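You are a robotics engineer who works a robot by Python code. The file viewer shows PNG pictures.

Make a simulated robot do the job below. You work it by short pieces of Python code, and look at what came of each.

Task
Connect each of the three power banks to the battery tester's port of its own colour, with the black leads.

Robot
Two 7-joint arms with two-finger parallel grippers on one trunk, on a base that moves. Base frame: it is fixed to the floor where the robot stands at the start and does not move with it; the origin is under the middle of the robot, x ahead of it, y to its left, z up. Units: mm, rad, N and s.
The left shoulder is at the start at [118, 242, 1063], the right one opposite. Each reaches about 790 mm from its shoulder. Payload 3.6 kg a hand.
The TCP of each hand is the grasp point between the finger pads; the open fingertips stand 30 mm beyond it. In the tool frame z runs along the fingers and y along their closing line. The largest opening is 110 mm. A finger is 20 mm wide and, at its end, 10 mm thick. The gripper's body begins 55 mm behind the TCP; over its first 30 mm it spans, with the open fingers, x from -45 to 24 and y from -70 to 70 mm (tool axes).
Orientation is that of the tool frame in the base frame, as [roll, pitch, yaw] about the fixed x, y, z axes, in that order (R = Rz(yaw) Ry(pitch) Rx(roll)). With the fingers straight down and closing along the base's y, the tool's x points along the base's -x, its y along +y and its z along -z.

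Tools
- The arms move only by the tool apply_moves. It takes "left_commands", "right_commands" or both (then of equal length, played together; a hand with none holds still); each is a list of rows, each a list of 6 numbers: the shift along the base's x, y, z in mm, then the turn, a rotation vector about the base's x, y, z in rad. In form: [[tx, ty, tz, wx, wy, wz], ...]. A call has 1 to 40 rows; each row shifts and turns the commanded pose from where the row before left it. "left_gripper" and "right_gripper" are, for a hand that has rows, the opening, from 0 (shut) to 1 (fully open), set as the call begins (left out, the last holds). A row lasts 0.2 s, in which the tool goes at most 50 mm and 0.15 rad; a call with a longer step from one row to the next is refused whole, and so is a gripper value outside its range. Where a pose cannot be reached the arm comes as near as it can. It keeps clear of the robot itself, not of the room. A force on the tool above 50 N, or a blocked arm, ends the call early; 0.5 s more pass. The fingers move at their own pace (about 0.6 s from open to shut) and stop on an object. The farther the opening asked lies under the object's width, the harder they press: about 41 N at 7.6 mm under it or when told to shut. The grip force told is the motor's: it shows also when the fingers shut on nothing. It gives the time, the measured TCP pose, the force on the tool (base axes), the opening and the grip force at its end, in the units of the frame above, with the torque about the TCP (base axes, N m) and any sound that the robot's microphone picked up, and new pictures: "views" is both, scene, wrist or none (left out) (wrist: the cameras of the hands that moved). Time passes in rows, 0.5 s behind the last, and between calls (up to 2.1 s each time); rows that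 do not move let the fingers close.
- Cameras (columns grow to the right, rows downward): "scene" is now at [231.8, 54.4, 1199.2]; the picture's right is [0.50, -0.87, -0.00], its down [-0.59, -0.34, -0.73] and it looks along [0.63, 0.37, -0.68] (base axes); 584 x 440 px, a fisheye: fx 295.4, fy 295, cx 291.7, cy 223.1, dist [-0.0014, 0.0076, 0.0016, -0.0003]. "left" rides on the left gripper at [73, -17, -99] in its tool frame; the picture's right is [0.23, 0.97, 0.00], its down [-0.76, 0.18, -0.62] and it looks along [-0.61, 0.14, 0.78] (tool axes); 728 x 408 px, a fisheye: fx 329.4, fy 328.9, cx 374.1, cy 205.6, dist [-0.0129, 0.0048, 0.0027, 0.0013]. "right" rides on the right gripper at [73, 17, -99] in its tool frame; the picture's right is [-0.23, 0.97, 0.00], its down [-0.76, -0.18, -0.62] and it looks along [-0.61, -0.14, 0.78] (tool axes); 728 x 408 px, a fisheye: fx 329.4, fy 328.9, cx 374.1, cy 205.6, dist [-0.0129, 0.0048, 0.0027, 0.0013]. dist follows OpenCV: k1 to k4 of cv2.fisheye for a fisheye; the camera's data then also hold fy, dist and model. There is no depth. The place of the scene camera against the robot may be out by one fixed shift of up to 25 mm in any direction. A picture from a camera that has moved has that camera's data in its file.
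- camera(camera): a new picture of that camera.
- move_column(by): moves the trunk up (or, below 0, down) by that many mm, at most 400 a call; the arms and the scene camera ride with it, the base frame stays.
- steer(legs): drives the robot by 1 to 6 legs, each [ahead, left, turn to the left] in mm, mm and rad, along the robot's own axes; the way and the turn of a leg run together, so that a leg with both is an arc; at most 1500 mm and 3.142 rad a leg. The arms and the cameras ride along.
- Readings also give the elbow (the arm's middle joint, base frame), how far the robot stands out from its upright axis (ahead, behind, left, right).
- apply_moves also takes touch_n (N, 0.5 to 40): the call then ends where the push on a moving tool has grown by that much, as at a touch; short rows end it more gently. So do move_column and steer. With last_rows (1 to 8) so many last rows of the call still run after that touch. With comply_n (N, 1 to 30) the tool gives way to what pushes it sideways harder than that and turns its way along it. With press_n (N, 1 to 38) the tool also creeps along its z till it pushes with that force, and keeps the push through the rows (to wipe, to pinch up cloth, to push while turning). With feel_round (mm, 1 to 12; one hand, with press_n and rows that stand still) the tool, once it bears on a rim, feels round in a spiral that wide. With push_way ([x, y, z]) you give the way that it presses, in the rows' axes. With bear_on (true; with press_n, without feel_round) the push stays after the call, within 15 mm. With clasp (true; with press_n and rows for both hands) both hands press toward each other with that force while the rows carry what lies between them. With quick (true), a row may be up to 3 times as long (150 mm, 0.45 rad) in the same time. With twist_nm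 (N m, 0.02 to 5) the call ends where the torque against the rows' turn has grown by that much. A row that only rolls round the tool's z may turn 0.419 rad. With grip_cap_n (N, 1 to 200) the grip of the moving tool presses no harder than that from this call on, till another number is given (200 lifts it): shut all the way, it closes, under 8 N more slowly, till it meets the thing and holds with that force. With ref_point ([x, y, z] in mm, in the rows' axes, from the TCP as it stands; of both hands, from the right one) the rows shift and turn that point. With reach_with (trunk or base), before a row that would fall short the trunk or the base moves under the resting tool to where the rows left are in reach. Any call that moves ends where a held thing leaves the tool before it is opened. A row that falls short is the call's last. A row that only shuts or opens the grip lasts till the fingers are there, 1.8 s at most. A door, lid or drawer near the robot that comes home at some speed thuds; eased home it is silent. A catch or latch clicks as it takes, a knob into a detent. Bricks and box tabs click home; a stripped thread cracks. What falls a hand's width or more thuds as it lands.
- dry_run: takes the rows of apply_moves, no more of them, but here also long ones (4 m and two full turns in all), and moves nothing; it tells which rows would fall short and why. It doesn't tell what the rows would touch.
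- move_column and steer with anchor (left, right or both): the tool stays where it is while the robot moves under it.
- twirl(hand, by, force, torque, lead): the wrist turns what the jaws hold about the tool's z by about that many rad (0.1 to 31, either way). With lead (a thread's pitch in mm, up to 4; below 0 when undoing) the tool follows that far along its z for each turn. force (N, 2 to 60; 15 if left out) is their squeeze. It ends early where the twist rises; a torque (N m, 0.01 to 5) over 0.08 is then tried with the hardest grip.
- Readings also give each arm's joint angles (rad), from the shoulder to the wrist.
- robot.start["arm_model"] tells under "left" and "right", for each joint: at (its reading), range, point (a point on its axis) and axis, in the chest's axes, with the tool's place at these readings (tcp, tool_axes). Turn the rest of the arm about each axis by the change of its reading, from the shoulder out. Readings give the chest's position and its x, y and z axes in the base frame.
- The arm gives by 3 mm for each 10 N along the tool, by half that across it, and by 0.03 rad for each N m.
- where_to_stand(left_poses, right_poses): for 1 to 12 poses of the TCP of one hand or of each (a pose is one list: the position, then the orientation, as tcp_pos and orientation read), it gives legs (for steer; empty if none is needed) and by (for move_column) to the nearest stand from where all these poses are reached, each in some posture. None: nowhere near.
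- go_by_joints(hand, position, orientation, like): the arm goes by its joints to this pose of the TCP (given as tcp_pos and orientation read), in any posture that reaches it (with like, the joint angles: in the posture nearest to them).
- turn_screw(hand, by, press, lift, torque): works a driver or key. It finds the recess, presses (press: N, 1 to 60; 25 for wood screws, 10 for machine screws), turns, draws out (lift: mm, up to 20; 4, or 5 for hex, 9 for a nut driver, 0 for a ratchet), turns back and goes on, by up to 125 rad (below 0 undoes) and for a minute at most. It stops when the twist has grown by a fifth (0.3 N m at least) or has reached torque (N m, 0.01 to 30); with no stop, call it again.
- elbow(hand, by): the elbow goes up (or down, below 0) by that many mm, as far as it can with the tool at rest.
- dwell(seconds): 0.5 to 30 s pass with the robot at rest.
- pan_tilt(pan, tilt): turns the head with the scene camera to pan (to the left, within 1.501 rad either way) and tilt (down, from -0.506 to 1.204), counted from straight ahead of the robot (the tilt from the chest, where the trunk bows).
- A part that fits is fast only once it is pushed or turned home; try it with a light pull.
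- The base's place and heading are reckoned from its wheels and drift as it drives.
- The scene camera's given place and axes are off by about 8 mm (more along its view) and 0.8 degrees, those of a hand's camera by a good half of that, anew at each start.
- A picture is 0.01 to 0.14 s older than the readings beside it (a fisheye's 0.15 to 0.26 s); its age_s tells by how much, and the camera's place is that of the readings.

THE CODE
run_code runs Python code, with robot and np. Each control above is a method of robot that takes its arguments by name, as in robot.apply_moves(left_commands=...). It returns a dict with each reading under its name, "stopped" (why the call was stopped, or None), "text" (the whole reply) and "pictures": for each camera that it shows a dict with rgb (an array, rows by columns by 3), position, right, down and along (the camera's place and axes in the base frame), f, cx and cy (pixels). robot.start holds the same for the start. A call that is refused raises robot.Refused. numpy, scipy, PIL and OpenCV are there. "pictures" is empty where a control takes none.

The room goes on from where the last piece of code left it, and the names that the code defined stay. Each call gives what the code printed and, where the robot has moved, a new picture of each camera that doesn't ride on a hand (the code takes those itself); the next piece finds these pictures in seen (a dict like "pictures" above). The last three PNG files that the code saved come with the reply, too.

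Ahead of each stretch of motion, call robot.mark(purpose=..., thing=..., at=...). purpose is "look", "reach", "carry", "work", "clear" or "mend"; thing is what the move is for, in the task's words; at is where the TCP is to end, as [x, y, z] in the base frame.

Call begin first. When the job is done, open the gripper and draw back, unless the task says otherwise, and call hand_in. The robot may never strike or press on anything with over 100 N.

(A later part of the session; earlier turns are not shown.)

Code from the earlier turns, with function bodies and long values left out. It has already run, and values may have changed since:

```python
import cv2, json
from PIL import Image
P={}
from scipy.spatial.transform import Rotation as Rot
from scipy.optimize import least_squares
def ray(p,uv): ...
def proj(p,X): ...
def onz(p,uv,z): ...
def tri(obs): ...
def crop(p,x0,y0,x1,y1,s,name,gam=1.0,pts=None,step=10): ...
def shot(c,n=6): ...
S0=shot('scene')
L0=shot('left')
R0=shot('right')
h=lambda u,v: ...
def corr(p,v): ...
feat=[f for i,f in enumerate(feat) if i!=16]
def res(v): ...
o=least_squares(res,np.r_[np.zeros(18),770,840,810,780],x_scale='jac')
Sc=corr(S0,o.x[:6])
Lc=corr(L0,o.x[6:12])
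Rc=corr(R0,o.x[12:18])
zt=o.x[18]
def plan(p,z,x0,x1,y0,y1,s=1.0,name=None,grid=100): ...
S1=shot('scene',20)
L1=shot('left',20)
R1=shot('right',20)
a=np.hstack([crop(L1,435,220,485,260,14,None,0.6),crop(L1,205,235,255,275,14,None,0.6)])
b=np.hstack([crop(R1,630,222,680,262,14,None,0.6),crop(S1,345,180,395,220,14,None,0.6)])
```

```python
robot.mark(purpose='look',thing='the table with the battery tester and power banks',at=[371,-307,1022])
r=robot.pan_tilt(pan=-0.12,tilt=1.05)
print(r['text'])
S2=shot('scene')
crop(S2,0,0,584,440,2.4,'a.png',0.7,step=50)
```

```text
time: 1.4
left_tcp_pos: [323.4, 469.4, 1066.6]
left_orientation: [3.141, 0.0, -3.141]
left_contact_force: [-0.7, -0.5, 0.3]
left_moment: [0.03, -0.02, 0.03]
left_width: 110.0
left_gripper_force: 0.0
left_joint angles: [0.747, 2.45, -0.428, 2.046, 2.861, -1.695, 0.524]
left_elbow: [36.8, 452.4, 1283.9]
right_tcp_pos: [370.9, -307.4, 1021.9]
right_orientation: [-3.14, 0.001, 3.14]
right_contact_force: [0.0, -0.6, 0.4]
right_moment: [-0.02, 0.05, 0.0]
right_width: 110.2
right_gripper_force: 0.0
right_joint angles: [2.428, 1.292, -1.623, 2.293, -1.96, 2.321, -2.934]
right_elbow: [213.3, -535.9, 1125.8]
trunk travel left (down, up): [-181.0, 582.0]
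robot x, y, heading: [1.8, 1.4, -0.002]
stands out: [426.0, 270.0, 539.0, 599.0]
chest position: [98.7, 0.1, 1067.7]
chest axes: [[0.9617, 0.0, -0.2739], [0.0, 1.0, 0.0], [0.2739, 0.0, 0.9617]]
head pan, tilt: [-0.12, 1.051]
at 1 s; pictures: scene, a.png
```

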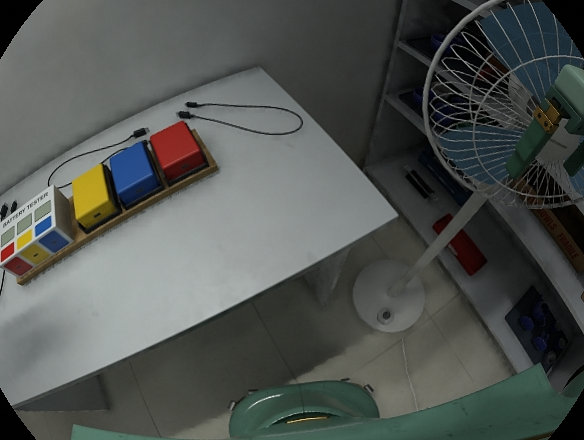

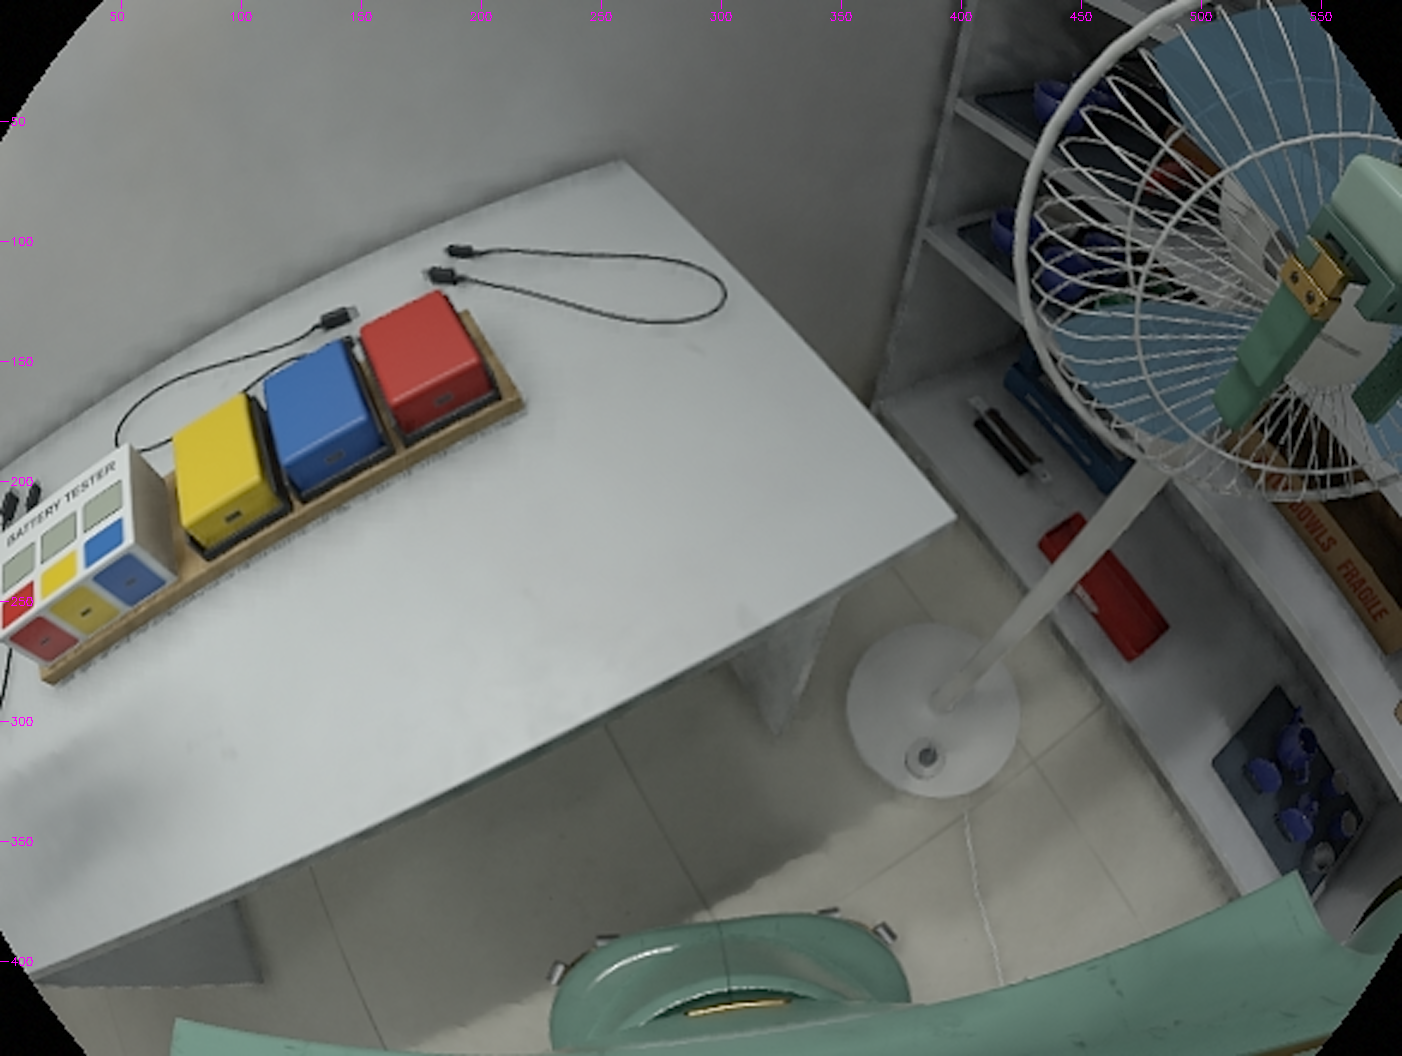

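```python
print({k:v for k,v in S2.items() if k!='rgb'})
def axes(p): return np.stack([p['right'],p['down'],p['along']],1)
vS=o.x[:6].copy(); wS=axes(S0).T@vS[3:]
def scorr(p): return corr(p,np.r_[vS[:3],axes(p)@wS])
S2c=scorr(S2)
g=lambda u,v:(u/2.4-.3,v/2.4-.3)
print('hub',tri([(S2c,g(1335,335)),(Rc,h(545,520))]))
print('corner',onz(S2c,g(957,517),zt))
print('base front',[onz(S2c,g(760,913),z) for z in(200,300,780)],[onz(S2c,g(730,975),z) for z in(400,600,780)],[onz(S2c,g(730,1015),z) for z in(780,1050)])
for uv in [(1015,270),(1060,125),(1175,0),(1080,415)]:
    oo,d=ray(S2c,g(*uv));print([oo+d*(x-oo[0])/d[0] for x in(450,500,550)])
TH=np.radians(25.0)
def Rz(a):return Rot.from_euler('z',a).as_matrix()
def Rx(a):return Rot.from_euler('x',a).as_matrix()
def Ry(a):return Rot.from_euler('y',a).as_matrix()
D=np.diag([-1.,1,-1])
def W(u,v,z):return Rz(TH)@np.array([u,v,z],float)
def eul(R):return Rot.from_matrix(R).as_euler('xyz')
def pose(p,R):return [float(x) for x in np.r_[p,eul(R)]]
rad=np.radians
for tilt in(0,20):
  T=Ry(-rad(tilt))
  lp=[pose([582,692,815],Rz(rad(10))@T@D),pose(W(540,90,850),Rz(TH)@T@D),pose(W(540,280,850),Rz(TH)@T@D)]
  rp=[pose([802,175,815],Rz(rad(60))@T@D),pose([732,293,815],Rz(rad(-72))@T@D),pose(W(540,-95,850),Rz(TH)@T@D),pose(W(540,280,850),Rz(TH)@T@D)]
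  print(robot.where_to_stand(left_poses=lp,right_poses=rp)['text'])
```

```text
{'position': array([ 220.8,  -10. , 1169.8]), 'right': array([-0.119, -0.993,  0.   ]), 'down': array([-0.862,  0.104, -0.496]), 'along': array([ 0.493, -0.059, -0.868]), 'f': 295.4, 'cx': 291.7, 'cy': 223.1, 'fy': 295.0, 'dist': array([-0.001,  0.008,  0.002, -0.   ]), 'model': 'fisheye', 'age_s': 0.222}
hub (array([ 409.697, -373.008, 1007.482]), [0.29, 0.29])
corner [ 445.155 -203.593  782.581]
base front [array([190.462, -61.101, 200.   ]), array([193.958, -55.039, 300.   ]), array([210.735, -25.943, 780.   ])] [array([132.79,  -8.14, 400.  ]), array([156.022,  -6.274, 600.   ]), array([176.931,  -4.594, 780.   ])] [array([153.255,  -1.571, 780.   ]), array([ 199.975,   -1.012, 1050.   ])]
[array([ 450.   , -169.36 , 1003.651]), array([ 500.   , -206.885,  960.794]), array([ 550.   , -244.411,  917.937])]
[array([ 450.   , -165.897, 1081.188]), array([ 500.   , -202.652, 1055.584]), array([ 550.   , -239.407, 1029.979])]
[array([ 450.   , -198.935, 1143.697]), array([ 500.   , -243.041, 1132.001]), array([ 550.   , -287.147, 1120.305])]
[array([ 450.   , -259.828,  887.186]), array([ 500.   , -317.483,  818.416]), array([ 550.   , -375.137,  749.645])]
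legs: [[150.0, 225.0, 0.0], [0.0, 0.0, 0.262]]
by: 100.0
legs: [[75.0, 225.0, 0.0], [0.0, 0.0, 0.524]]
by: 100.0
at 1 s; pictures: scene
```

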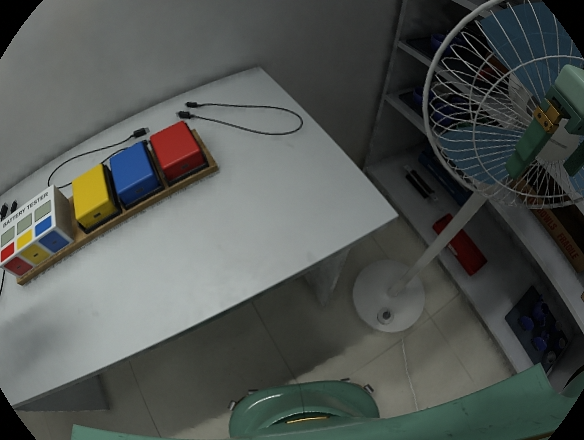

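```python
robot.mark(purpose='reach',thing='the black leads',at=[155,810,1066])
r=robot.steer(legs=[[0,235,0],[58,0,0.436]])
print(r['text'])
S3=shot('scene',12);L3=shot('left',12);R3=shot('right',12)
crop(S3,0,0,584,440,2.4,'a.png',0.8,step=50);crop(L3,0,0,728,408,2,'b.png',0.8,step=50);crop(R3,0,0,728,408,2,'c.png',0.8,step=50)
```

```text
time: 4.9
left_tcp_pos: [144.1, 814.4, 1067.1]
left_orientation: [3.139, 0.001, -2.695]
left_contact_force: [-0.2, -0.1, 1.1]
left_moment: [-0.02, -0.01, 0.0]
left_width: 110.0
left_gripper_force: 0.0
left_joint angles: [0.747, 2.45, -0.428, 2.046, 2.861, -1.695, 0.524]
left_elbow: [-106.9, 670.7, 1280.4]
right_tcp_pos: [522.2, 135.6, 1021.3]
right_orientation: [-3.141, -0.002, -2.695]
right_contact_force: [-0.1, -0.1, 0.0]
right_moment: [0.02, -0.03, 0.01]
right_width: 110.2
right_gripper_force: 0.1
right_joint angles: [2.428, 1.292, -1.623, 2.295, -1.96, 2.321, -2.934]
right_elbow: [479.7, -139.4, 1122.8]
trunk travel left (down, up): [-181.0, 582.0]
robot x, y, heading: [54.3, 247.7, 0.449]
stands out: [426.0, 317.0, 539.0, 599.0]
chest position: [144.2, 294.0, 1067.8]
chest axes: [[0.8672, 0.4156, -0.2743], [-0.4322, 0.9018, -0.0001], [0.2473, 0.1186, 0.9616]]
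head pan, tilt: [-0.12, 1.051]
at 5 s; pictures: scene, a.png, b.png, c.png
```

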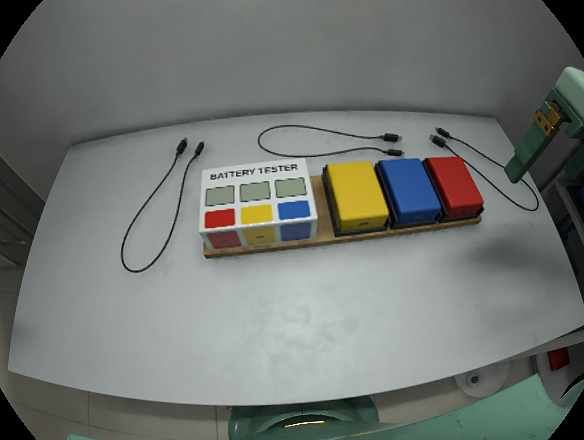

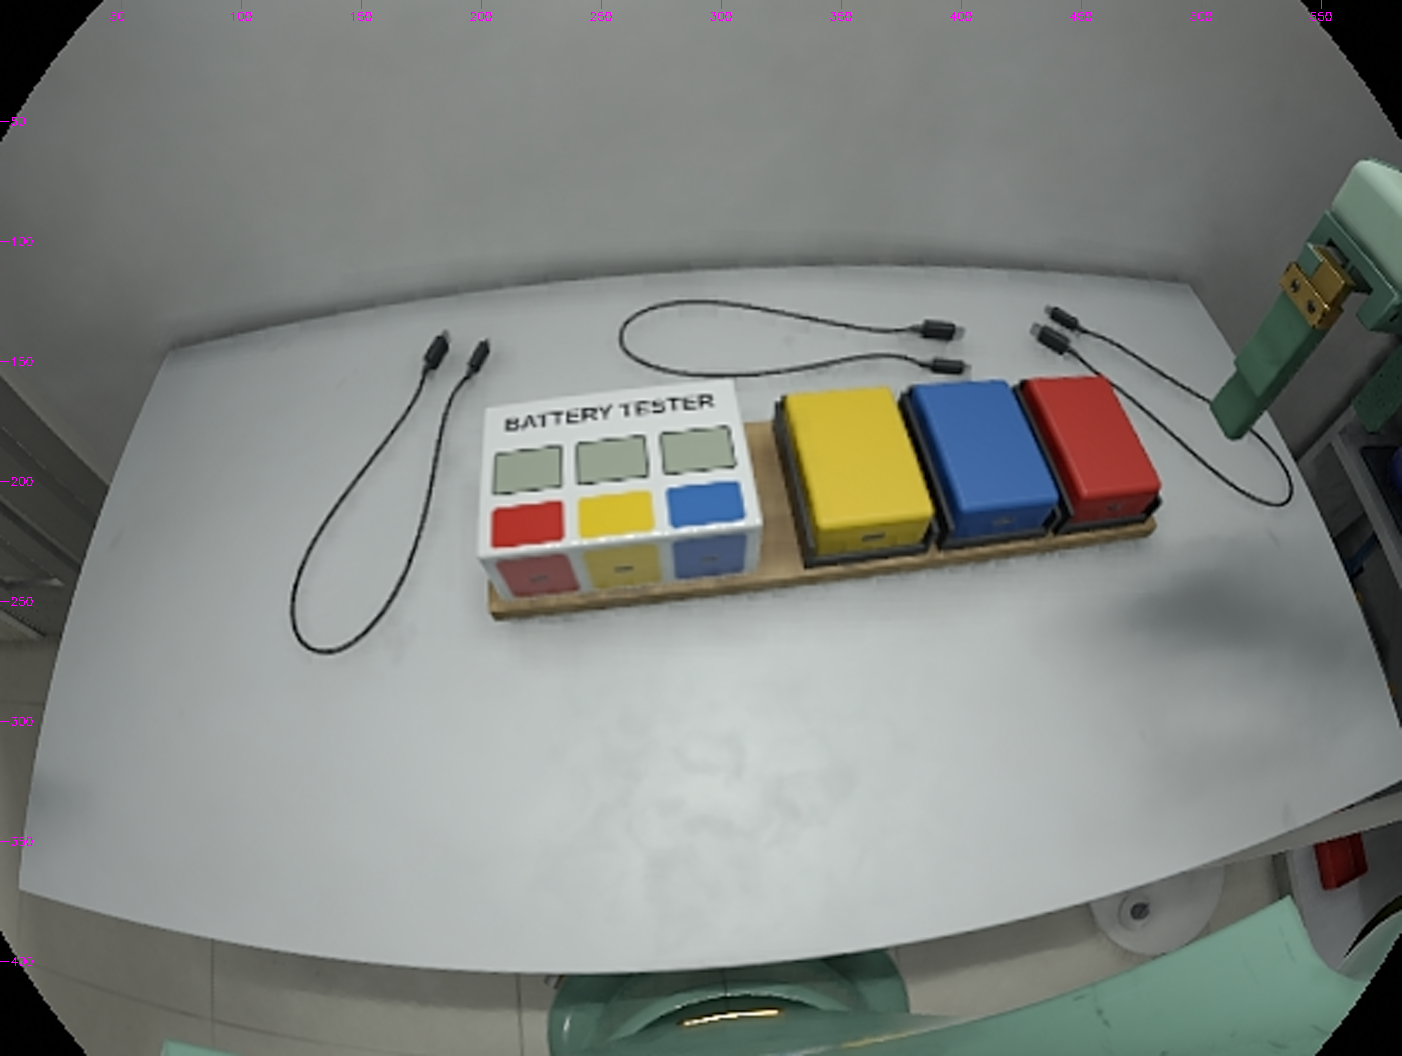

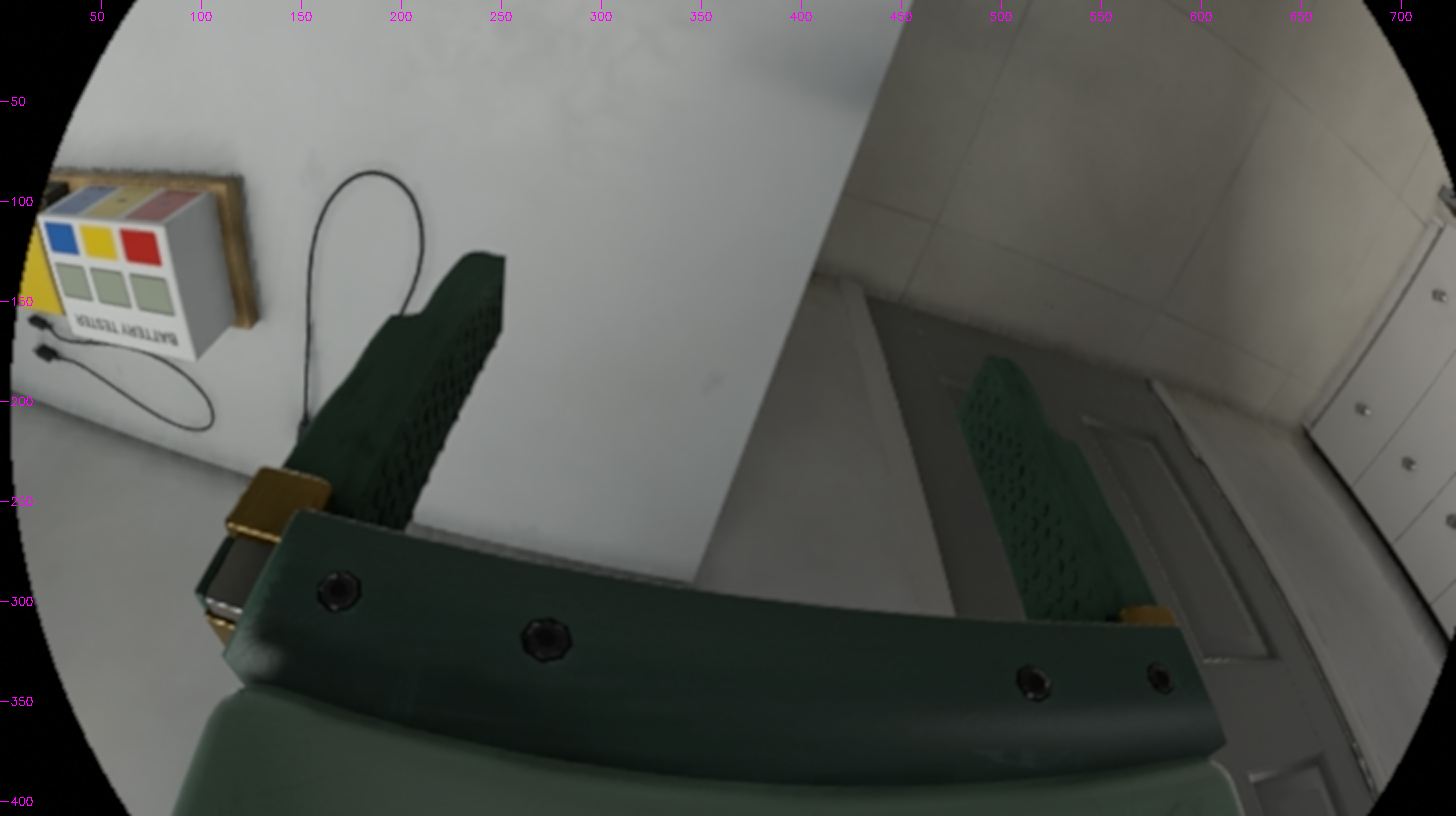

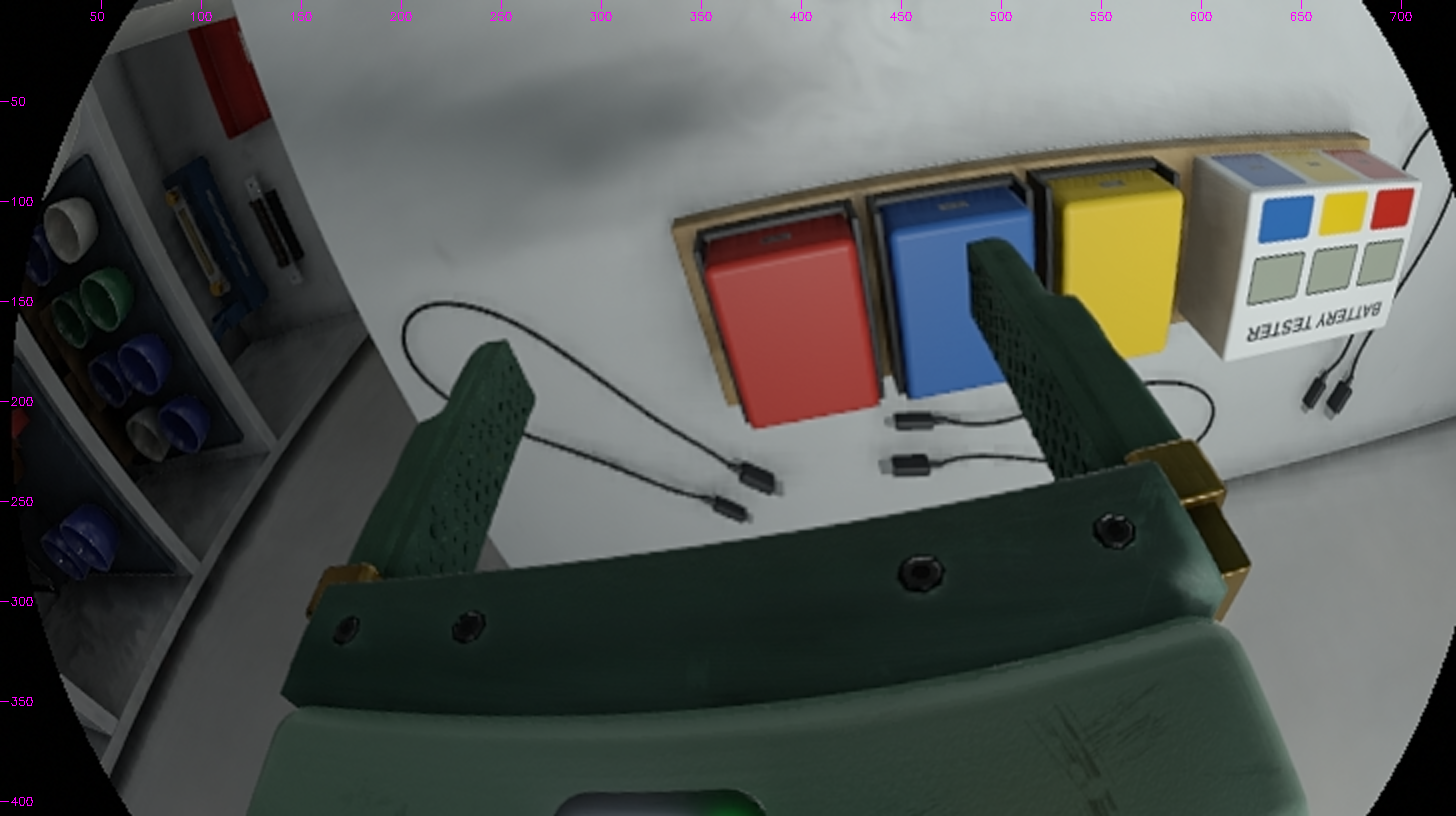

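```python
R3=shot('right',30);S3=shot('scene',30)
a=np.hstack([crop(R3,348,224,398,264,14,None,0.6),crop(R3,432,200,482,240,14,None,0.6)])
b=np.hstack([crop(R3,640,176,690,216,14,None,0.6),crop(S3,165,128,215,168,14,None,0.6)])
Image.fromarray(np.vstack([a,b])).save('a.png')
a=np.hstack([crop(R3,373,108,403,128,16,None,0.6),crop(R3,462,92,492,112,16,None,0.6),crop(R3,540,82,570,102,16,None,0.6)])
b=np.hstack([crop(S1,331,246,361,266,16,None,0.6),crop(S1,280,244,310,264,16,None,0.6),crop(S1,230,241,260,261,16,None,0.6)])
c=np.hstack([crop(S3,450,201,480,221,16,None,0.6),crop(S3,402,207,432,227,16,None,0.6),crop(S3,349,213,379,233,16,None,0.6)])
Image.fromarray(np.vstack([a,b,c])).save('b.png')
```

```text
at 5 s; pictures: a.png, b.png
```

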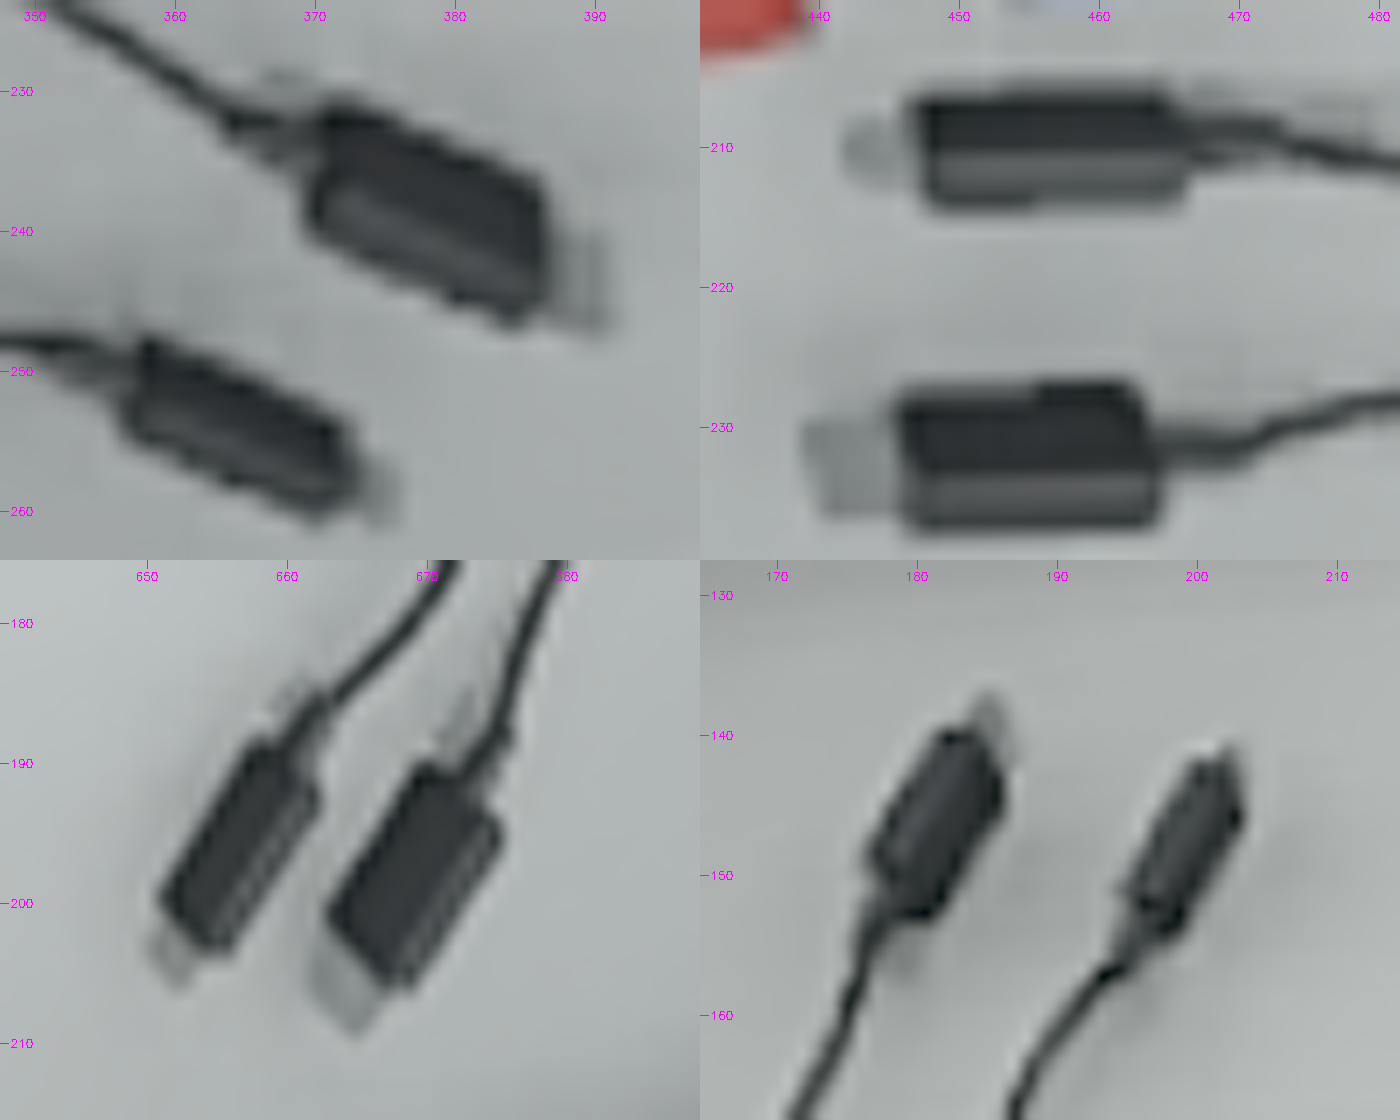

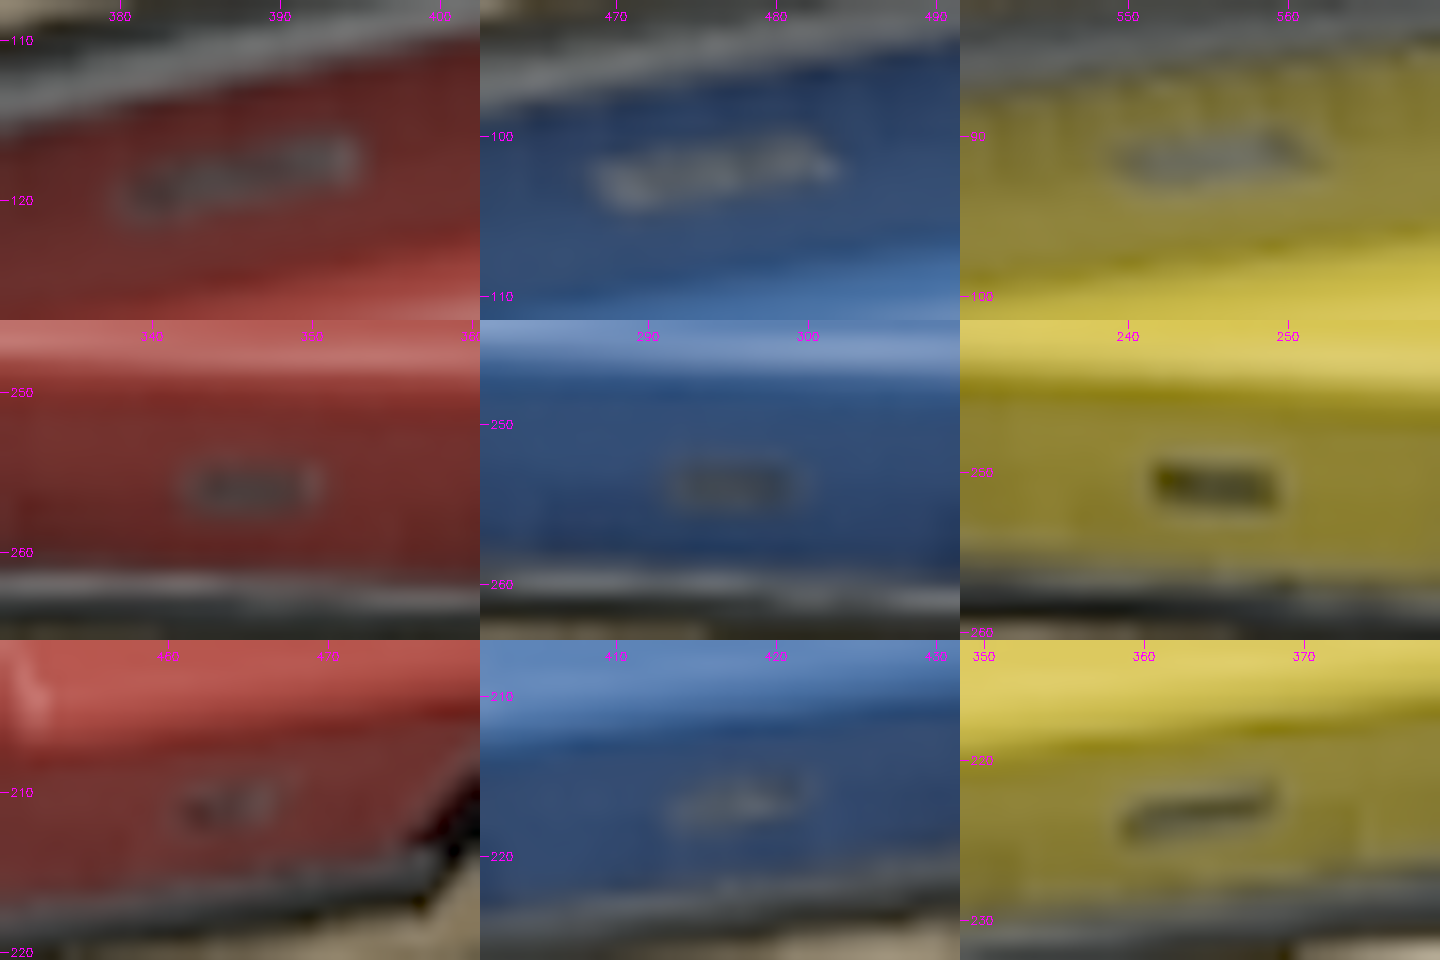

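```python
AM=robot.start['arm_model']
ST=r
def chest(st):return np.array(st['chest position'],float),np.array(st['chest axes'],float).T
def rodr(a,t):
    K=np.array([[0,-a[2],a[1]],[a[2],0,-a[0]],[-a[1],a[0],0]]);return np.eye(3)+np.sin(t)*K+(1-np.cos(t))*K@K
for hd in AM:
    AM[hd]['A']=np.array(AM[hd]['axis']);AM[hd]['A']/=np.linalg.norm(AM[hd]['A'],axis=1)[:,None];AM[hd]['P']=np.array(AM[hd]['point']);AM[hd]['rg']=np.array(AM[hd]['range'])
def fk(hd,q,ch):
    m=AM[hd];t,R=ch[0].copy(),ch[1].copy();pts=[];ax=[]
    for i in range(7):
        pts.append(R@m['P'][i]+t);ax.append(R@m['A'][i])
        Ri=rodr(m['A'][i],q[i]-m['at'][i]);t=t+R@(m['P'][i]-Ri@m['P'][i]);R=R@Ri
    return R@np.array(m['tcp'])+t,R@np.array(m['tool_axes']).T,np.array(pts),np.array(ax)
def ik(hd,p,R,q0,ch,it=60,mg=0.03):
    q=np.array(q0,float);rg=AM[hd]['rg']
    for _ in range(it):
        pp,RR,pts,ax=fk(hd,q,ch)
        e=np.r_[(p-pp)/300,Rot.from_matrix(R@RR.T).as_rotvec()]
        if np.linalg.norm(e)<1e-3:break
        J=np.vstack([np.cross(ax,pp-pts).T/300,ax.T])
        for k in range(2):
            dq=J.T@np.linalg.solve(J@J.T+1e-3*np.eye(6),e)
            blk=((q<=rg[:,0]+mg+1e-6)&(dq<0))|((q>=rg[:,1]-mg-1e-6)&(dq>0))
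            if not blk.any():break
            J[:,blk]=0
        dq*=min(1,0.4/np.abs(dq).max())
        q=np.clip(q+dq,rg[:,0]+mg,rg[:,1]-mg)
    return q,np.linalg.norm(e)
def tcp(hd,st=None):
    st=st or ST
    return np.array(st[hd+'_tcp_pos'],float),Rot.from_euler('xyz',st[hd+'_orientation']).as_matrix()
ch=chest(ST)
for hd in AM:
    f=fk(hd,ST[hd+'_joint angles'],ch);print(f[0],tcp(hd)[0],f[2])
rng=np.random.default_rng(0)
def sols(hd,p,R,ch,n=30):
    out=[];rg=AM[hd]['rg'];be=9
    for _ in range(n):
        q,e=ik(hd,np.array(p,float),R,rng.uniform(rg[:,0],rg[:,1]),ch);be=min(be,e)
        if e<2e-3:out.append(q)
    return out,be
for hd,p,yaw in [('left',[582,692,815],8),('right',[802,175,815],80),('right',[766,188,815],75),('right',[732,293,815],-72),('left',[732,293,815],-72),('left',W(550,90,850),25),('left',W(550,229,850),25),('right',W(550,-95,850),25),('right',W(550,280,850),25)]:
    s,be=sols(hd,p,Rz(rad(yaw))@D,ch,20);print(hd,p,yaw,len(s),round(be,3))
    for q in s[:5]:print('   ',q,fk(hd,q,ch)[2][3].round())
```

```text
[ 144.327  813.755 1066.596] [ 144.1  814.4 1067.1] [[  86.     458.729 1062.654]
 [  56.61   520.051 1062.647]
 [   1.424  559.805 1126.887]
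 [-106.997  672.633 1282.042]
 [ -30.59   731.553 1287.566]
 [ 144.502  813.823 1256.599]
 [ 144.421  813.836 1201.589]]
[ 521.305  134.838 1021.616] [ 522.2  135.6 1021.3] [[ 236.146  145.444 1062.688]
 [ 265.536   84.121 1062.695]
 [ 323.939   12.276 1076.726]
 [ 478.393 -137.592 1123.706]
 [ 509.765  -53.913 1160.415]
 [ 521.477  134.786 1211.687]
 [ 521.459  134.784 1156.677]]
left [582, 692, 815] 8 6 0.0
    [ 1.291  0.017 -0.321  0.99   2.405  2.571  2.073] [310. 637. 921.]
    [ 1.3    0.042 -0.374  0.99   1.389 -2.549  1.024] [309. 644. 923.]
    [ 1.28  -0.018 -0.251  0.99   1.278 -2.595  0.99 ] [313. 629. 919.]
    [ 1.309  0.063 -0.42   0.99   1.426 -2.529  1.033] [307. 649. 925.]
    [ 2.132  0.145 -2.536  0.99  -1.073  1.247  2.955] [ 320.  678. 1127.]
right [802, 175, 815] 80 10 0.0
    [1.254 0.098 0.399 1.06  1.729 2.654 0.646] [528. 164. 912.]
    [-1.122  2.418  0.99   1.06   2.351 -1.468 -0.287] [ 571.   22. 1090.]
    [-1.122  2.417  0.989  1.061 -1.638  1.467  2.007] [ 571.   22. 1090.]
    [ 1.41   0.698 -0.88   1.061 -2.807  2.152  1.651] [559.  22. 972.]
    [ 1.415  0.701 -0.891  1.061 -2.794  2.145  1.657] [559.  21. 973.]
right [766, 188, 815] 75 16 0.0
    [ 1.2   -0.079  0.552  1.292  1.334  2.828  0.442] [499. 207. 894.]
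    [ 1.157  0.567 -0.421  1.292  2.827  2.602  1.414] [536.  39. 911.]
    [ 1.434 -0.302  1.055  1.292  1.252  2.263  0.636] [493. 269. 953.]
    [ 2.136  0.752 -2.29   1.292  2.328 -1.357 -0.096] [ 566.    9. 1113.]
    [-0.856  2.536  0.494  1.292  2.566 -1.143 -0.285] [ 563.   42. 1151.]
right [732, 293, 815] -72 9 0.0
    [ 2.232 -0.356  2.535  1.293 -1.952 -1.139  1.482] [ 483.  291. 1152.]
    [ 1.196 -0.287  0.48   1.292  0.571 -2.745  2.494] [464. 263. 899.]
    [ 1.222  0.389 -0.558  1.292  2.803  2.616 -2.105] [539. 100. 910.]
    [ 1.809  0.64  -1.696  1.293 -2.079  1.702 -1.303] [ 577.   52. 1048.]
    [ 1.247 -0.365  0.625  1.292  0.273 -2.58   2.271] [458. 282. 914.]
left [732, 293, 815] -72 0 0.42
left [460.434 314.008 850.   ] 25 9 0.0
    [ 1.312 -0.229 -1.181  1.632  2.28  -2.832  2.871] [334. 546. 920.]
    [ 1.856 -0.142 -1.648  1.633  2.136 -1.801  2.328] [ 363.  586. 1063.]
    [ 1.338 -0.219 -1.203  1.633  2.236 -2.748  2.811] [337. 550. 926.]
    [ 1.482 -0.174 -1.325  1.632  2.13  -2.412  2.612] [349. 569. 961.]
    [ 1.638 -0.145 -1.46   1.633 -2.509  2.135 -2.138] [ 358.  582. 1002.]
left [401.69  439.985 850.   ] 25 6 0.0
    [ 2.617 -0.066 -2.356  2.079  2.383 -0.729  1.662] [ 288.  585. 1263.]
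    [ 1.967  0.29  -1.759  2.079 -2.043  1.654 -1.875] [ 305.  708. 1094.]
    [ 1.755  0.308 -1.56   2.079 -2.293  1.951 -2.019] [ 303.  712. 1034.]
    [ 1.596  0.295 -1.411  2.079 -2.517  2.195 -2.178] [298. 706. 991.]
    [ 1.455  0.264 -1.278  2.079 -2.777  2.454 -2.387] [293. 694. 952.]
right [538.618 146.341 850.   ] 25 9 0.0
    [-1.122  1.823  1.292  2.369 -2.166  1.76  -2.628] [ 488. -137. 1073.]
    [-0.244  2.359  0.152  2.369 -1.599  0.895 -2.379] [ 482.  -52. 1243.]
    [ 1.517  1.319 -1.298  2.369  2.112 -1.945  1.681] [ 485. -138. 1036.]
    [-0.221  2.534  0.049  2.369 -1.417  0.681 -2.398] [ 476.  -11. 1275.]
    [-1.122  1.823  1.293  2.369  2.064 -1.761  1.602] [ 488. -137. 1073.]
right [380.136 486.206 850.   ] 25 5 0.0
    [ 1.709  0.01  -1.519  1.803 -2.371  2.025 -2.023] [ 533.  241. 1021.]
    [ 1.798  0.011 -1.598  1.801  2.121 -1.889  2.407] [ 536.  242. 1046.]
    [ 1.516 -0.017 -1.35   1.801  2.167 -2.359  2.631] [518. 243. 967.]
    [ 2.014 -0.016 -1.787  1.802  2.152 -1.576  2.261] [ 529.  247. 1108.]
    [ 1.484 -0.024 -1.322  1.801  2.183 -2.42   2.665] [515. 243. 958.]
at 5 s; pictures: none, as the robot has not moved
```

```python
from scipy import ndimage as ndi
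def shot(c,n=8):
    rs=[robot.camera(camera=c) for _ in range(n)]
    ps=[x['pictures'][c] for x in rs]
    p=dict(ps[-1]);p['rgb']=np.mean([q['rgb'].astype(np.float32) for q in ps],0);p['cam']=c;p['st']={k:v for k,v in ST.items() if k!='pictures'}
    return p
for p,c,s in[(S3,'scene',ST),(L3,'left',ST),(R3,'right',ST),(S1,'scene',robot.start),(L1,'left',robot.start),(R1,'right',robot.start),(S2,'scene',robot.start)]:
    p['cam']=c;p['st']=s
    if c!='scene':
        t,R=tcp(c,s);print(c,R.T@(p['position']-t),(R.T@axes(p)).T.ravel())
print(robot.camera(camera='left').keys())
def rect(p,X,e1,e2,h1,h2,s=4):
    a=np.arange(-h1,h1+1e-6,1/s);b=np.arange(-h2,h2+1e-6,1/s)
    A,B=np.meshgrid(a,b);G=X+A[...,None]*e1+B[...,None]*e2
    uv=proj(p,G).astype(np.float32)
    return cv2.remap(p['rgb'].astype(np.float32),uv[...,0],uv[...,1],cv2.INTER_CUBIC),G
def blob(p,X,e1,e2,h1,h2,core=3):
    im,G=rect(p,X,e1,e2,h1,h2)
    H,Wd=im.shape[:2];k=int(core*4)
    fg=np.median(im[H//2-k:H//2+k+1,Wd//2-k:Wd//2+k+1].reshape(-1,3),0)
    bg=np.median(np.vstack([im[0],im[-1],im[:,0],im[:,-1]]),0)
    w=((im-bg)@(fg-bg))/((fg-bg)@(fg-bg)+1e-6)
    lab,n=ndi.label(w>0.5);l=lab[H//2,Wd//2]
    if l==0:return None
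    m=ndi.binary_fill_holes(lab==l)
    edge=m[0].any() or m[-1].any() or m[:,0].any() or m[:,-1].any()
    return G[m].mean(0),m.sum()/16,edge,im,m
eu,ev,ez=W(1,0,0),W(0,1,0),np.array([0,0,1.])
def ccorr(p,v):
    q=dict(p);A=axes(p);U,_,Vt=np.linalg.svd(A);A=U@Vt
    q['position']=p['position']+A@v[:3];B=A@Rot.from_rotvec(v[3:6]).as_matrix()
    q['right'],q['down'],q['along']=B.T
    return q
CAL={'left':np.zeros(6),'right':np.zeros(6),'scene':np.r_[axes(S2).T@vS[:3],wS]}
C=lambda p:ccorr(p,CAL[p['cam']])
man={'S3':(S3,{'tr':g(528,524),'ty':g(616,513),'tb':g(705,503),'lr':g(528,470),'ly':g(612,459),'lb':g(697,449),'pr':g(540,578),'py':g(624,568),'pb':g(710,558),'by':g(874,538),'bb':g(1002,521),'br':g(1114,507),'A1':g(437,352),'C1':g(479,357),'A2':g(938,329),'C2':g(947,366),'A3':g(1052,339),'C3':g(1065,320)}),
'R3':(R3,{'tr':h(1392,209),'ty':h(1343,213),'tb':h(1286,219),'lr':h(1380,262),'ly':h(1332,270),'lb':h(1276,279),'py':h(1313,165),'by':(555.5,91.5),'bb':(476,102.3),'br':(387.6,118.6),'A1':(669,198),'C1':(656.5,196),'A2':(454.9,232.2),'C2':(456.2,210.3),'A3':(378,239),'C3':(364.5,254.3)}),
'L3':(L3,{'tr':h(141,247),'ty':h(99,243),'tb':h(62,239),'lr':h(152,294),'ly':h(111,288),'lb':h(74,282),'py':h(125,201),'A2':h(46,353),'C2':h(38,322)})}
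OBS=[]
for nm,(p,d) in man.items():
    for k,uv in d.items():
        sg=0.8
        if k[0] in'tl':
            X=onz(C(p),uv,860)
            for _ in range(2):
                b=blob(C(p),X,ev,eu,24.5,17 if k[0]=='t' else 20);X=b[0]
            print(nm,k,np.array(uv),proj(C(p),X),b[1],b[2])
            if not b[2]:uv=proj(C(p),X);sg=0.3
        OBS.append((p,k,np.array(uv),sg))
PT={}
def bundle(verbose=True):
    names=sorted({k for _,k,_,_ in OBS});names=[k for k in names if sum(o_[1]==k for o_ in OBS)>1]
    ob=[o_ for o_ in OBS if o_[1] in names]
    for k in names:
        if k not in PT:PT[k]=tri([(C(p),uv) for p,kk,uv,_ in ob if kk==k])[0]
    pics=list({id(o_[0]):o_[0] for o_ in ob}.values());cams=['left','right','scene']
    grp=[(np.array([names.index(o_[1]) for o_ in ob if o_[0] is p]),np.array([o_[2] for o_ in ob if o_[0] is p]),np.array([o_[3] for o_ in ob if o_[0] is p])) for p in pics]
    n0=18+6*len(pics);s0=np.r_[axes(S2).T@vS[:3],wS]
    def f(v):
        X=v[n0:].reshape(-1,3);r=[]
        for i,p in enumerate(pics):
            j=cams.index(p['cam']);d=v[18+6*i:24+6*i]
            q=ccorr(p,v[6*j:6*j+6]+d);ix,uv,sg=grp[i]
            r+=[((proj(q,X[ix])-uv)/sg[:,None]).ravel(),d[:3]/0.4,d[3:]/0.0015]
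        r+=[v[:3]/3,v[3:6]/.005,v[6:9]/3,v[9:12]/.005,(v[12:15]-s0[:3])/8,(v[15:18]-s0[3:])/.01]
        for gp in(['tr','ty','tb','lr','ly','lb'],['pr','py','pb'],['br','by','bb'],['A1','A2','A3'],['C1','C2','C3']):
            z=np.array([X[names.index(k),2] for k in gp if k in names]);r.append((z-z.mean())/0.5)
        return np.concatenate(r)
    v0=np.r_[CAL['left'],CAL['right'],CAL['scene'],np.zeros(6*len(pics)),np.ravel([PT[k] for k in names])]
    o=least_squares(f,v0,x_scale='jac',loss='soft_l1',f_scale=2);sd=np.sqrt(np.diag(np.linalg.inv(o.jac.T@o.jac)))
    for j,c in enumerate(cams):CAL[c]=o.x[6*j:6*j+6];print(c,CAL[c],sd[6*j:6*j+6])
    print('cost',o.cost,'dof',len(o.fun)-len(v0))
    for i,k in enumerate(names):
        PT[k]=o.x[n0+3*i:n0+3*i+3]
        if verbose:print(k,PT[k].round(1),(Rz(-TH)@PT[k]).round(1),sd[n0+3*i:n0+3*i+3].round(1))
    for i,p in enumerate(pics):
        p['d']=o.x[18+6*i:24+6*i];ix,uv,sg=grp[i];e=proj(ccorr(p,CAL[p['cam']]+p['d']),np.array([PT[names[j]] for j in ix]))-uv
        if verbose:print(p['cam'],p['d'],'rms',np.sqrt((e**2).mean()).round(2),'worst',names[ix[np.abs(e).max(1).argmax()]],np.abs(e).max().round(2))
bundle()
```

```text
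left [ 73.798 -17.685 -99.82 ] [ 0.229  0.973  0.002 -0.762  0.18  -0.622 -0.606  0.141  0.783]
right [ 74.502  16.342 -98.661] [-0.228  0.974  0.    -0.76  -0.178 -0.625 -0.608 -0.143  0.781]
left [  72.612  -19.596 -102.112] [ 0.226  0.974 -0.    -0.762  0.176 -0.623 -0.607  0.141  0.782]
right [ 73.029  16.727 -98.3  ] [-0.226  0.974 -0.002 -0.763 -0.178 -0.622 -0.606 -0.138  0.783]
dict_keys(['stopped', 'text', 'taken', 'pictures'])
S3 tr [219.7   218.033] [219.172 217.997] 1107.3125 False
S3 ty [256.367 213.45 ] [255.94  213.699] 1100.5625 False
S3 tb [293.45  209.283] [293.424 209.399] 1108.625 False
S3 lr [219.7   195.533] [219.263 195.307] 1392.1875 False
S3 ly [254.7  190.95] [254.315 191.023] 1402.9375 False
S3 lb [290.117 186.783] [290.011 186.954] 1401.6875 False
R3 tr [695.75 104.25] [695.968 103.9  ] 1000.5 False
R3 ty [671.25 106.25] [671.514 106.175] 998.25 False
R3 tb [642.75 109.25] [643.003 109.123] 1024.25 False
R3 lr [689.75 130.75] [689.765 130.698] 1288.625 False
R3 ly [665.75 134.75] [665.666 134.432] 1292.0 False
R3 lb [637.75 139.25] [637.768 138.844] 1292.4375 False
L3 tr [ 70.25 123.25] [ 69.659 123.202] 1078.5 False
L3 ty [ 49.25 121.25] [ 48.758 120.773] 1014.6875 False
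L3 tb [ 30.75 119.25] [ 30.259 118.718] 1076.875 False
L3 lr [ 75.75 146.75] [ 75.393 146.875] 1491.0625 False
L3 ly [ 55.25 143.75] [ 54.779 143.463] 1485.0625 False
L3 lb [ 36.75 140.75] [ 36.406 140.442] 1477.375 False
left [ 0.196 -1.613  2.922  0.001  0.007  0.003] [2.958 2.605 3.043 0.004 0.005 0.004]
right [-0.607  1.263 -4.208 -0.     0.005  0.004] [2.922 2.565 3.241 0.004 0.005 0.004]
scene [-10.727 -20.262 -14.919  -0.007  -0.01    0.008] [3.251 2.99  3.697 0.006 0.005 0.004]
cost 6.801327501889958 dof 50
A1 [579.5 697.8 785.8] [820.1 387.5 785.8] [4.5 5.2 5.1]
A2 [733.7 301.7 785.9] [792.5 -36.7 785.9] [5.4 3.1 5.1]
A3 [768.6 195.9 785.8] [ 779.4 -147.2  785.8] [5.9 3.5 5.1]
C1 [585.3 658.  784.1] [808.5 349.  784.1] [4.4 4.8 5. ]
C2 [695.3 288.9 784.1] [752.3 -32.  784.1] [5.  3.1 5. ]
C3 [805.4 182.9 784.1] [ 807.3 -174.6  784.1] [6.4 3.6 5. ]
bb [531.3 241.1 823.4] [583.4  -6.  823.4] [3.5 2.8 4.3]
br [570.4 159.7 823.6] [584.5 -96.4 823.6] [3.8 3.1 4.3]
by [492.  321.8 823.6] [581.9  83.7 823.6] [3.3 2.8 4.3]
lb [495.9 435.8 858.1] [633.6 185.4 858.1] [3.2 2.7 3.7]
lr [452.3 526.6 857.9] [632.5 286.1 857.9] [3.2 2.8 3.7]
ly [474.1 481.2 858. ] [633.1 235.7 858. ] [3.2 2.7 3.7]
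py [425.  458.1 824. ] [578.8 235.6 824. ] [3.1 2.8 4. ]
tb [462.1 419.4 858.2] [596.  184.8 858.2] [3.1 2.7 3.7]
tr [418.5 510.1 857.9] [594.9 285.4 857.9] [3.  2.7 3.7]
ty [440.2 464.7 858.1] [595.4 235.1 858.1] [3.1 2.7 3.7]
scene [-0.002 -0.01   0.015  0.     0.    -0.   ] rms 0.21 worst py 0.59
right [-0.011  0.022 -0.061 -0.     0.     0.   ] rms 0.16 worst py 0.46
left [ 0.003 -0.028  0.047  0.     0.001  0.   ] rms 0.13 worst py 0.43
at 5 s; pictures: none, as the robot has not moved
```

```python
from scipy.interpolate import PchipInterpolator, CubicSpline
CMD={hd:tcp(hd) for hd in('left','right')}
LOG=[]
def mkrows(start,wps,v=36,w=0.11,n=None,ease=True):
    p0,R0=start
    ps=[p0]+[np.array(p,float) for p,_ in wps];Rs=[R0]+[R for _,R in wps]
    rv=[Rot.from_matrix(R@R0.T).as_rotvec() for R in Rs]
    d=[max(np.linalg.norm(ps[i+1]-ps[i])/v,np.linalg.norm(rv[i+1]-rv[i])/w,1e-3) for i in range(len(wps))]
    s=np.r_[0,np.cumsum(d)];f=PchipInterpolator(s,np.hstack([ps,rv]))
    N=n or max(1,int(np.ceil(s[-1]+(1.2 if ease and s[-1]>0.3 else 0))))
    wt=np.minimum(1,np.minimum(np.arange(N)+1,N-np.arange(N))/2.6) if ease else np.ones(N)
    Q=f(np.r_[0,np.cumsum(wt)]/wt.sum()*s[-1]);rows=[]
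    for a,b in zip(Q[:-1],Q[1:]):
        rows.append([float(x) for x in np.r_[b[:3]-a[:3],(Rot.from_rotvec(b[3:])*Rot.from_rotvec(a[3:]).inv()).as_rotvec()]])
    return rows
U=lambda p:Rz(-TH)@np.array(p,float)
def show(hd,r):
    p,R=tcp(hd,r);f=fk(hd,r[hd+'_joint angles'],chest(r))
    print(hd,'t',r['time'],'pos',p,'uvz',U(p).round(1),'err',(p-CMD[hd][0]).round(1),'fkerr',(f[0]-CMD[hd][0]).round(1),'rerr',Rot.from_matrix(R@CMD[hd][1].T).as_rotvec(),'\n  F(uvz)',U(r[hd+'_contact_force']).round(1),'M',U(r[hd+'_moment']).round(2),'w',r[hd+'_width'],'gf',r[hd+'_gripper_force'],'q',r[hd+'_joint angles'],'elb',r[hd+'_elbow'],'chest',r['chest position'],'stopped',r['stopped'])
    known=('time','left_','right_','trunk','robot x','stands','chest','head')
    for l in r['text'].split('\n'):
        if not l.startswith(known) or 'mean' in l:print('  >>',l)
def go(hd,wps,grip=None,v=36,w=0.11,n=None,ease=True,still=0,**kw):
    global ST
    rows=mkrows(CMD[hd],wps,v,w,n,ease)+[[0.]*6]*still
    a={hd+'_commands':rows}
    if grip is not None:a[hd+'_gripper']=grip/110
    r=robot.apply_moves(**a,**kw);ST=r
    CMD[hd]=(np.array(wps[-1][0],float),wps[-1][1]);show(hd,r)
    LOG.append((hd,CMD[hd],{k:v for k,v in r.items() if k!='pictures'}))
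    if r['stopped'] or 'press_n' in kw or 'comply_n' in kw:CMD[hd]=(tcp(hd)[0],CMD[hd][1])
    return r
def dry(hd,wps,**kw):
    print(robot.dry_run(**{hd+'_commands':mkrows(CMD[hd],wps,**kw)})['text'])
def mark(pu,th,at):robot.mark(purpose=pu,thing=th,at=[float(round(x)) for x in at])
YD=lambda y,t=0:Rz(rad(y))@Ry(-rad(t))@D
dry('left',[([420,660,950],YD(15)),([560,655,860],YD(5)),([585,658,812],YD(5))])
mark('reach','small plug of the left black lead',[420,660,950])
go('left',[([420,660,950],YD(15))],grip=80)
L4=shot('left');crop(L4,0,0,728,408,2,'a.png',0.8,step=50,pts=[proj(C(L4),X) for X in PT.values()])
t,R=tcp('left');print(R.T@(L4['position']-t))
```

```text
left hand would fall short: row 13, 14, 15, 16, 17 (row 13: joint 1, 2 at its end (1 is at the shoulder); short by 11.0 mm and 0.017 rad; another posture of the arm reaches the last pose; with reach_with the robot looks for a place from which the rows are in reach)
left t 7.6 pos [418.8 659.8 949.6] uvz [658.4 421.  949.6] err [-1.2 -0.2 -0.4] fkerr [-2.1 -0.1 -0.6] rerr [-0.004 -0.002  0.002] 
  F(uvz) [-0.3  0.   0.1] M [0.01 0.02 0.02] w 80.3 gf 0.0 q [-0.597, 2.435, 0.916, 1.908, 2.463, -1.513, 1.218] elb [160.4, 773.4, 1212.4] chest [143.9, 293.7, 1067.8] stopped None
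  >> left joints allow a turn about the tool's z of: [4.538, -1.92]
[  74.482  -18.139 -100.192]
at 8 s; pictures: scene, a.png
```

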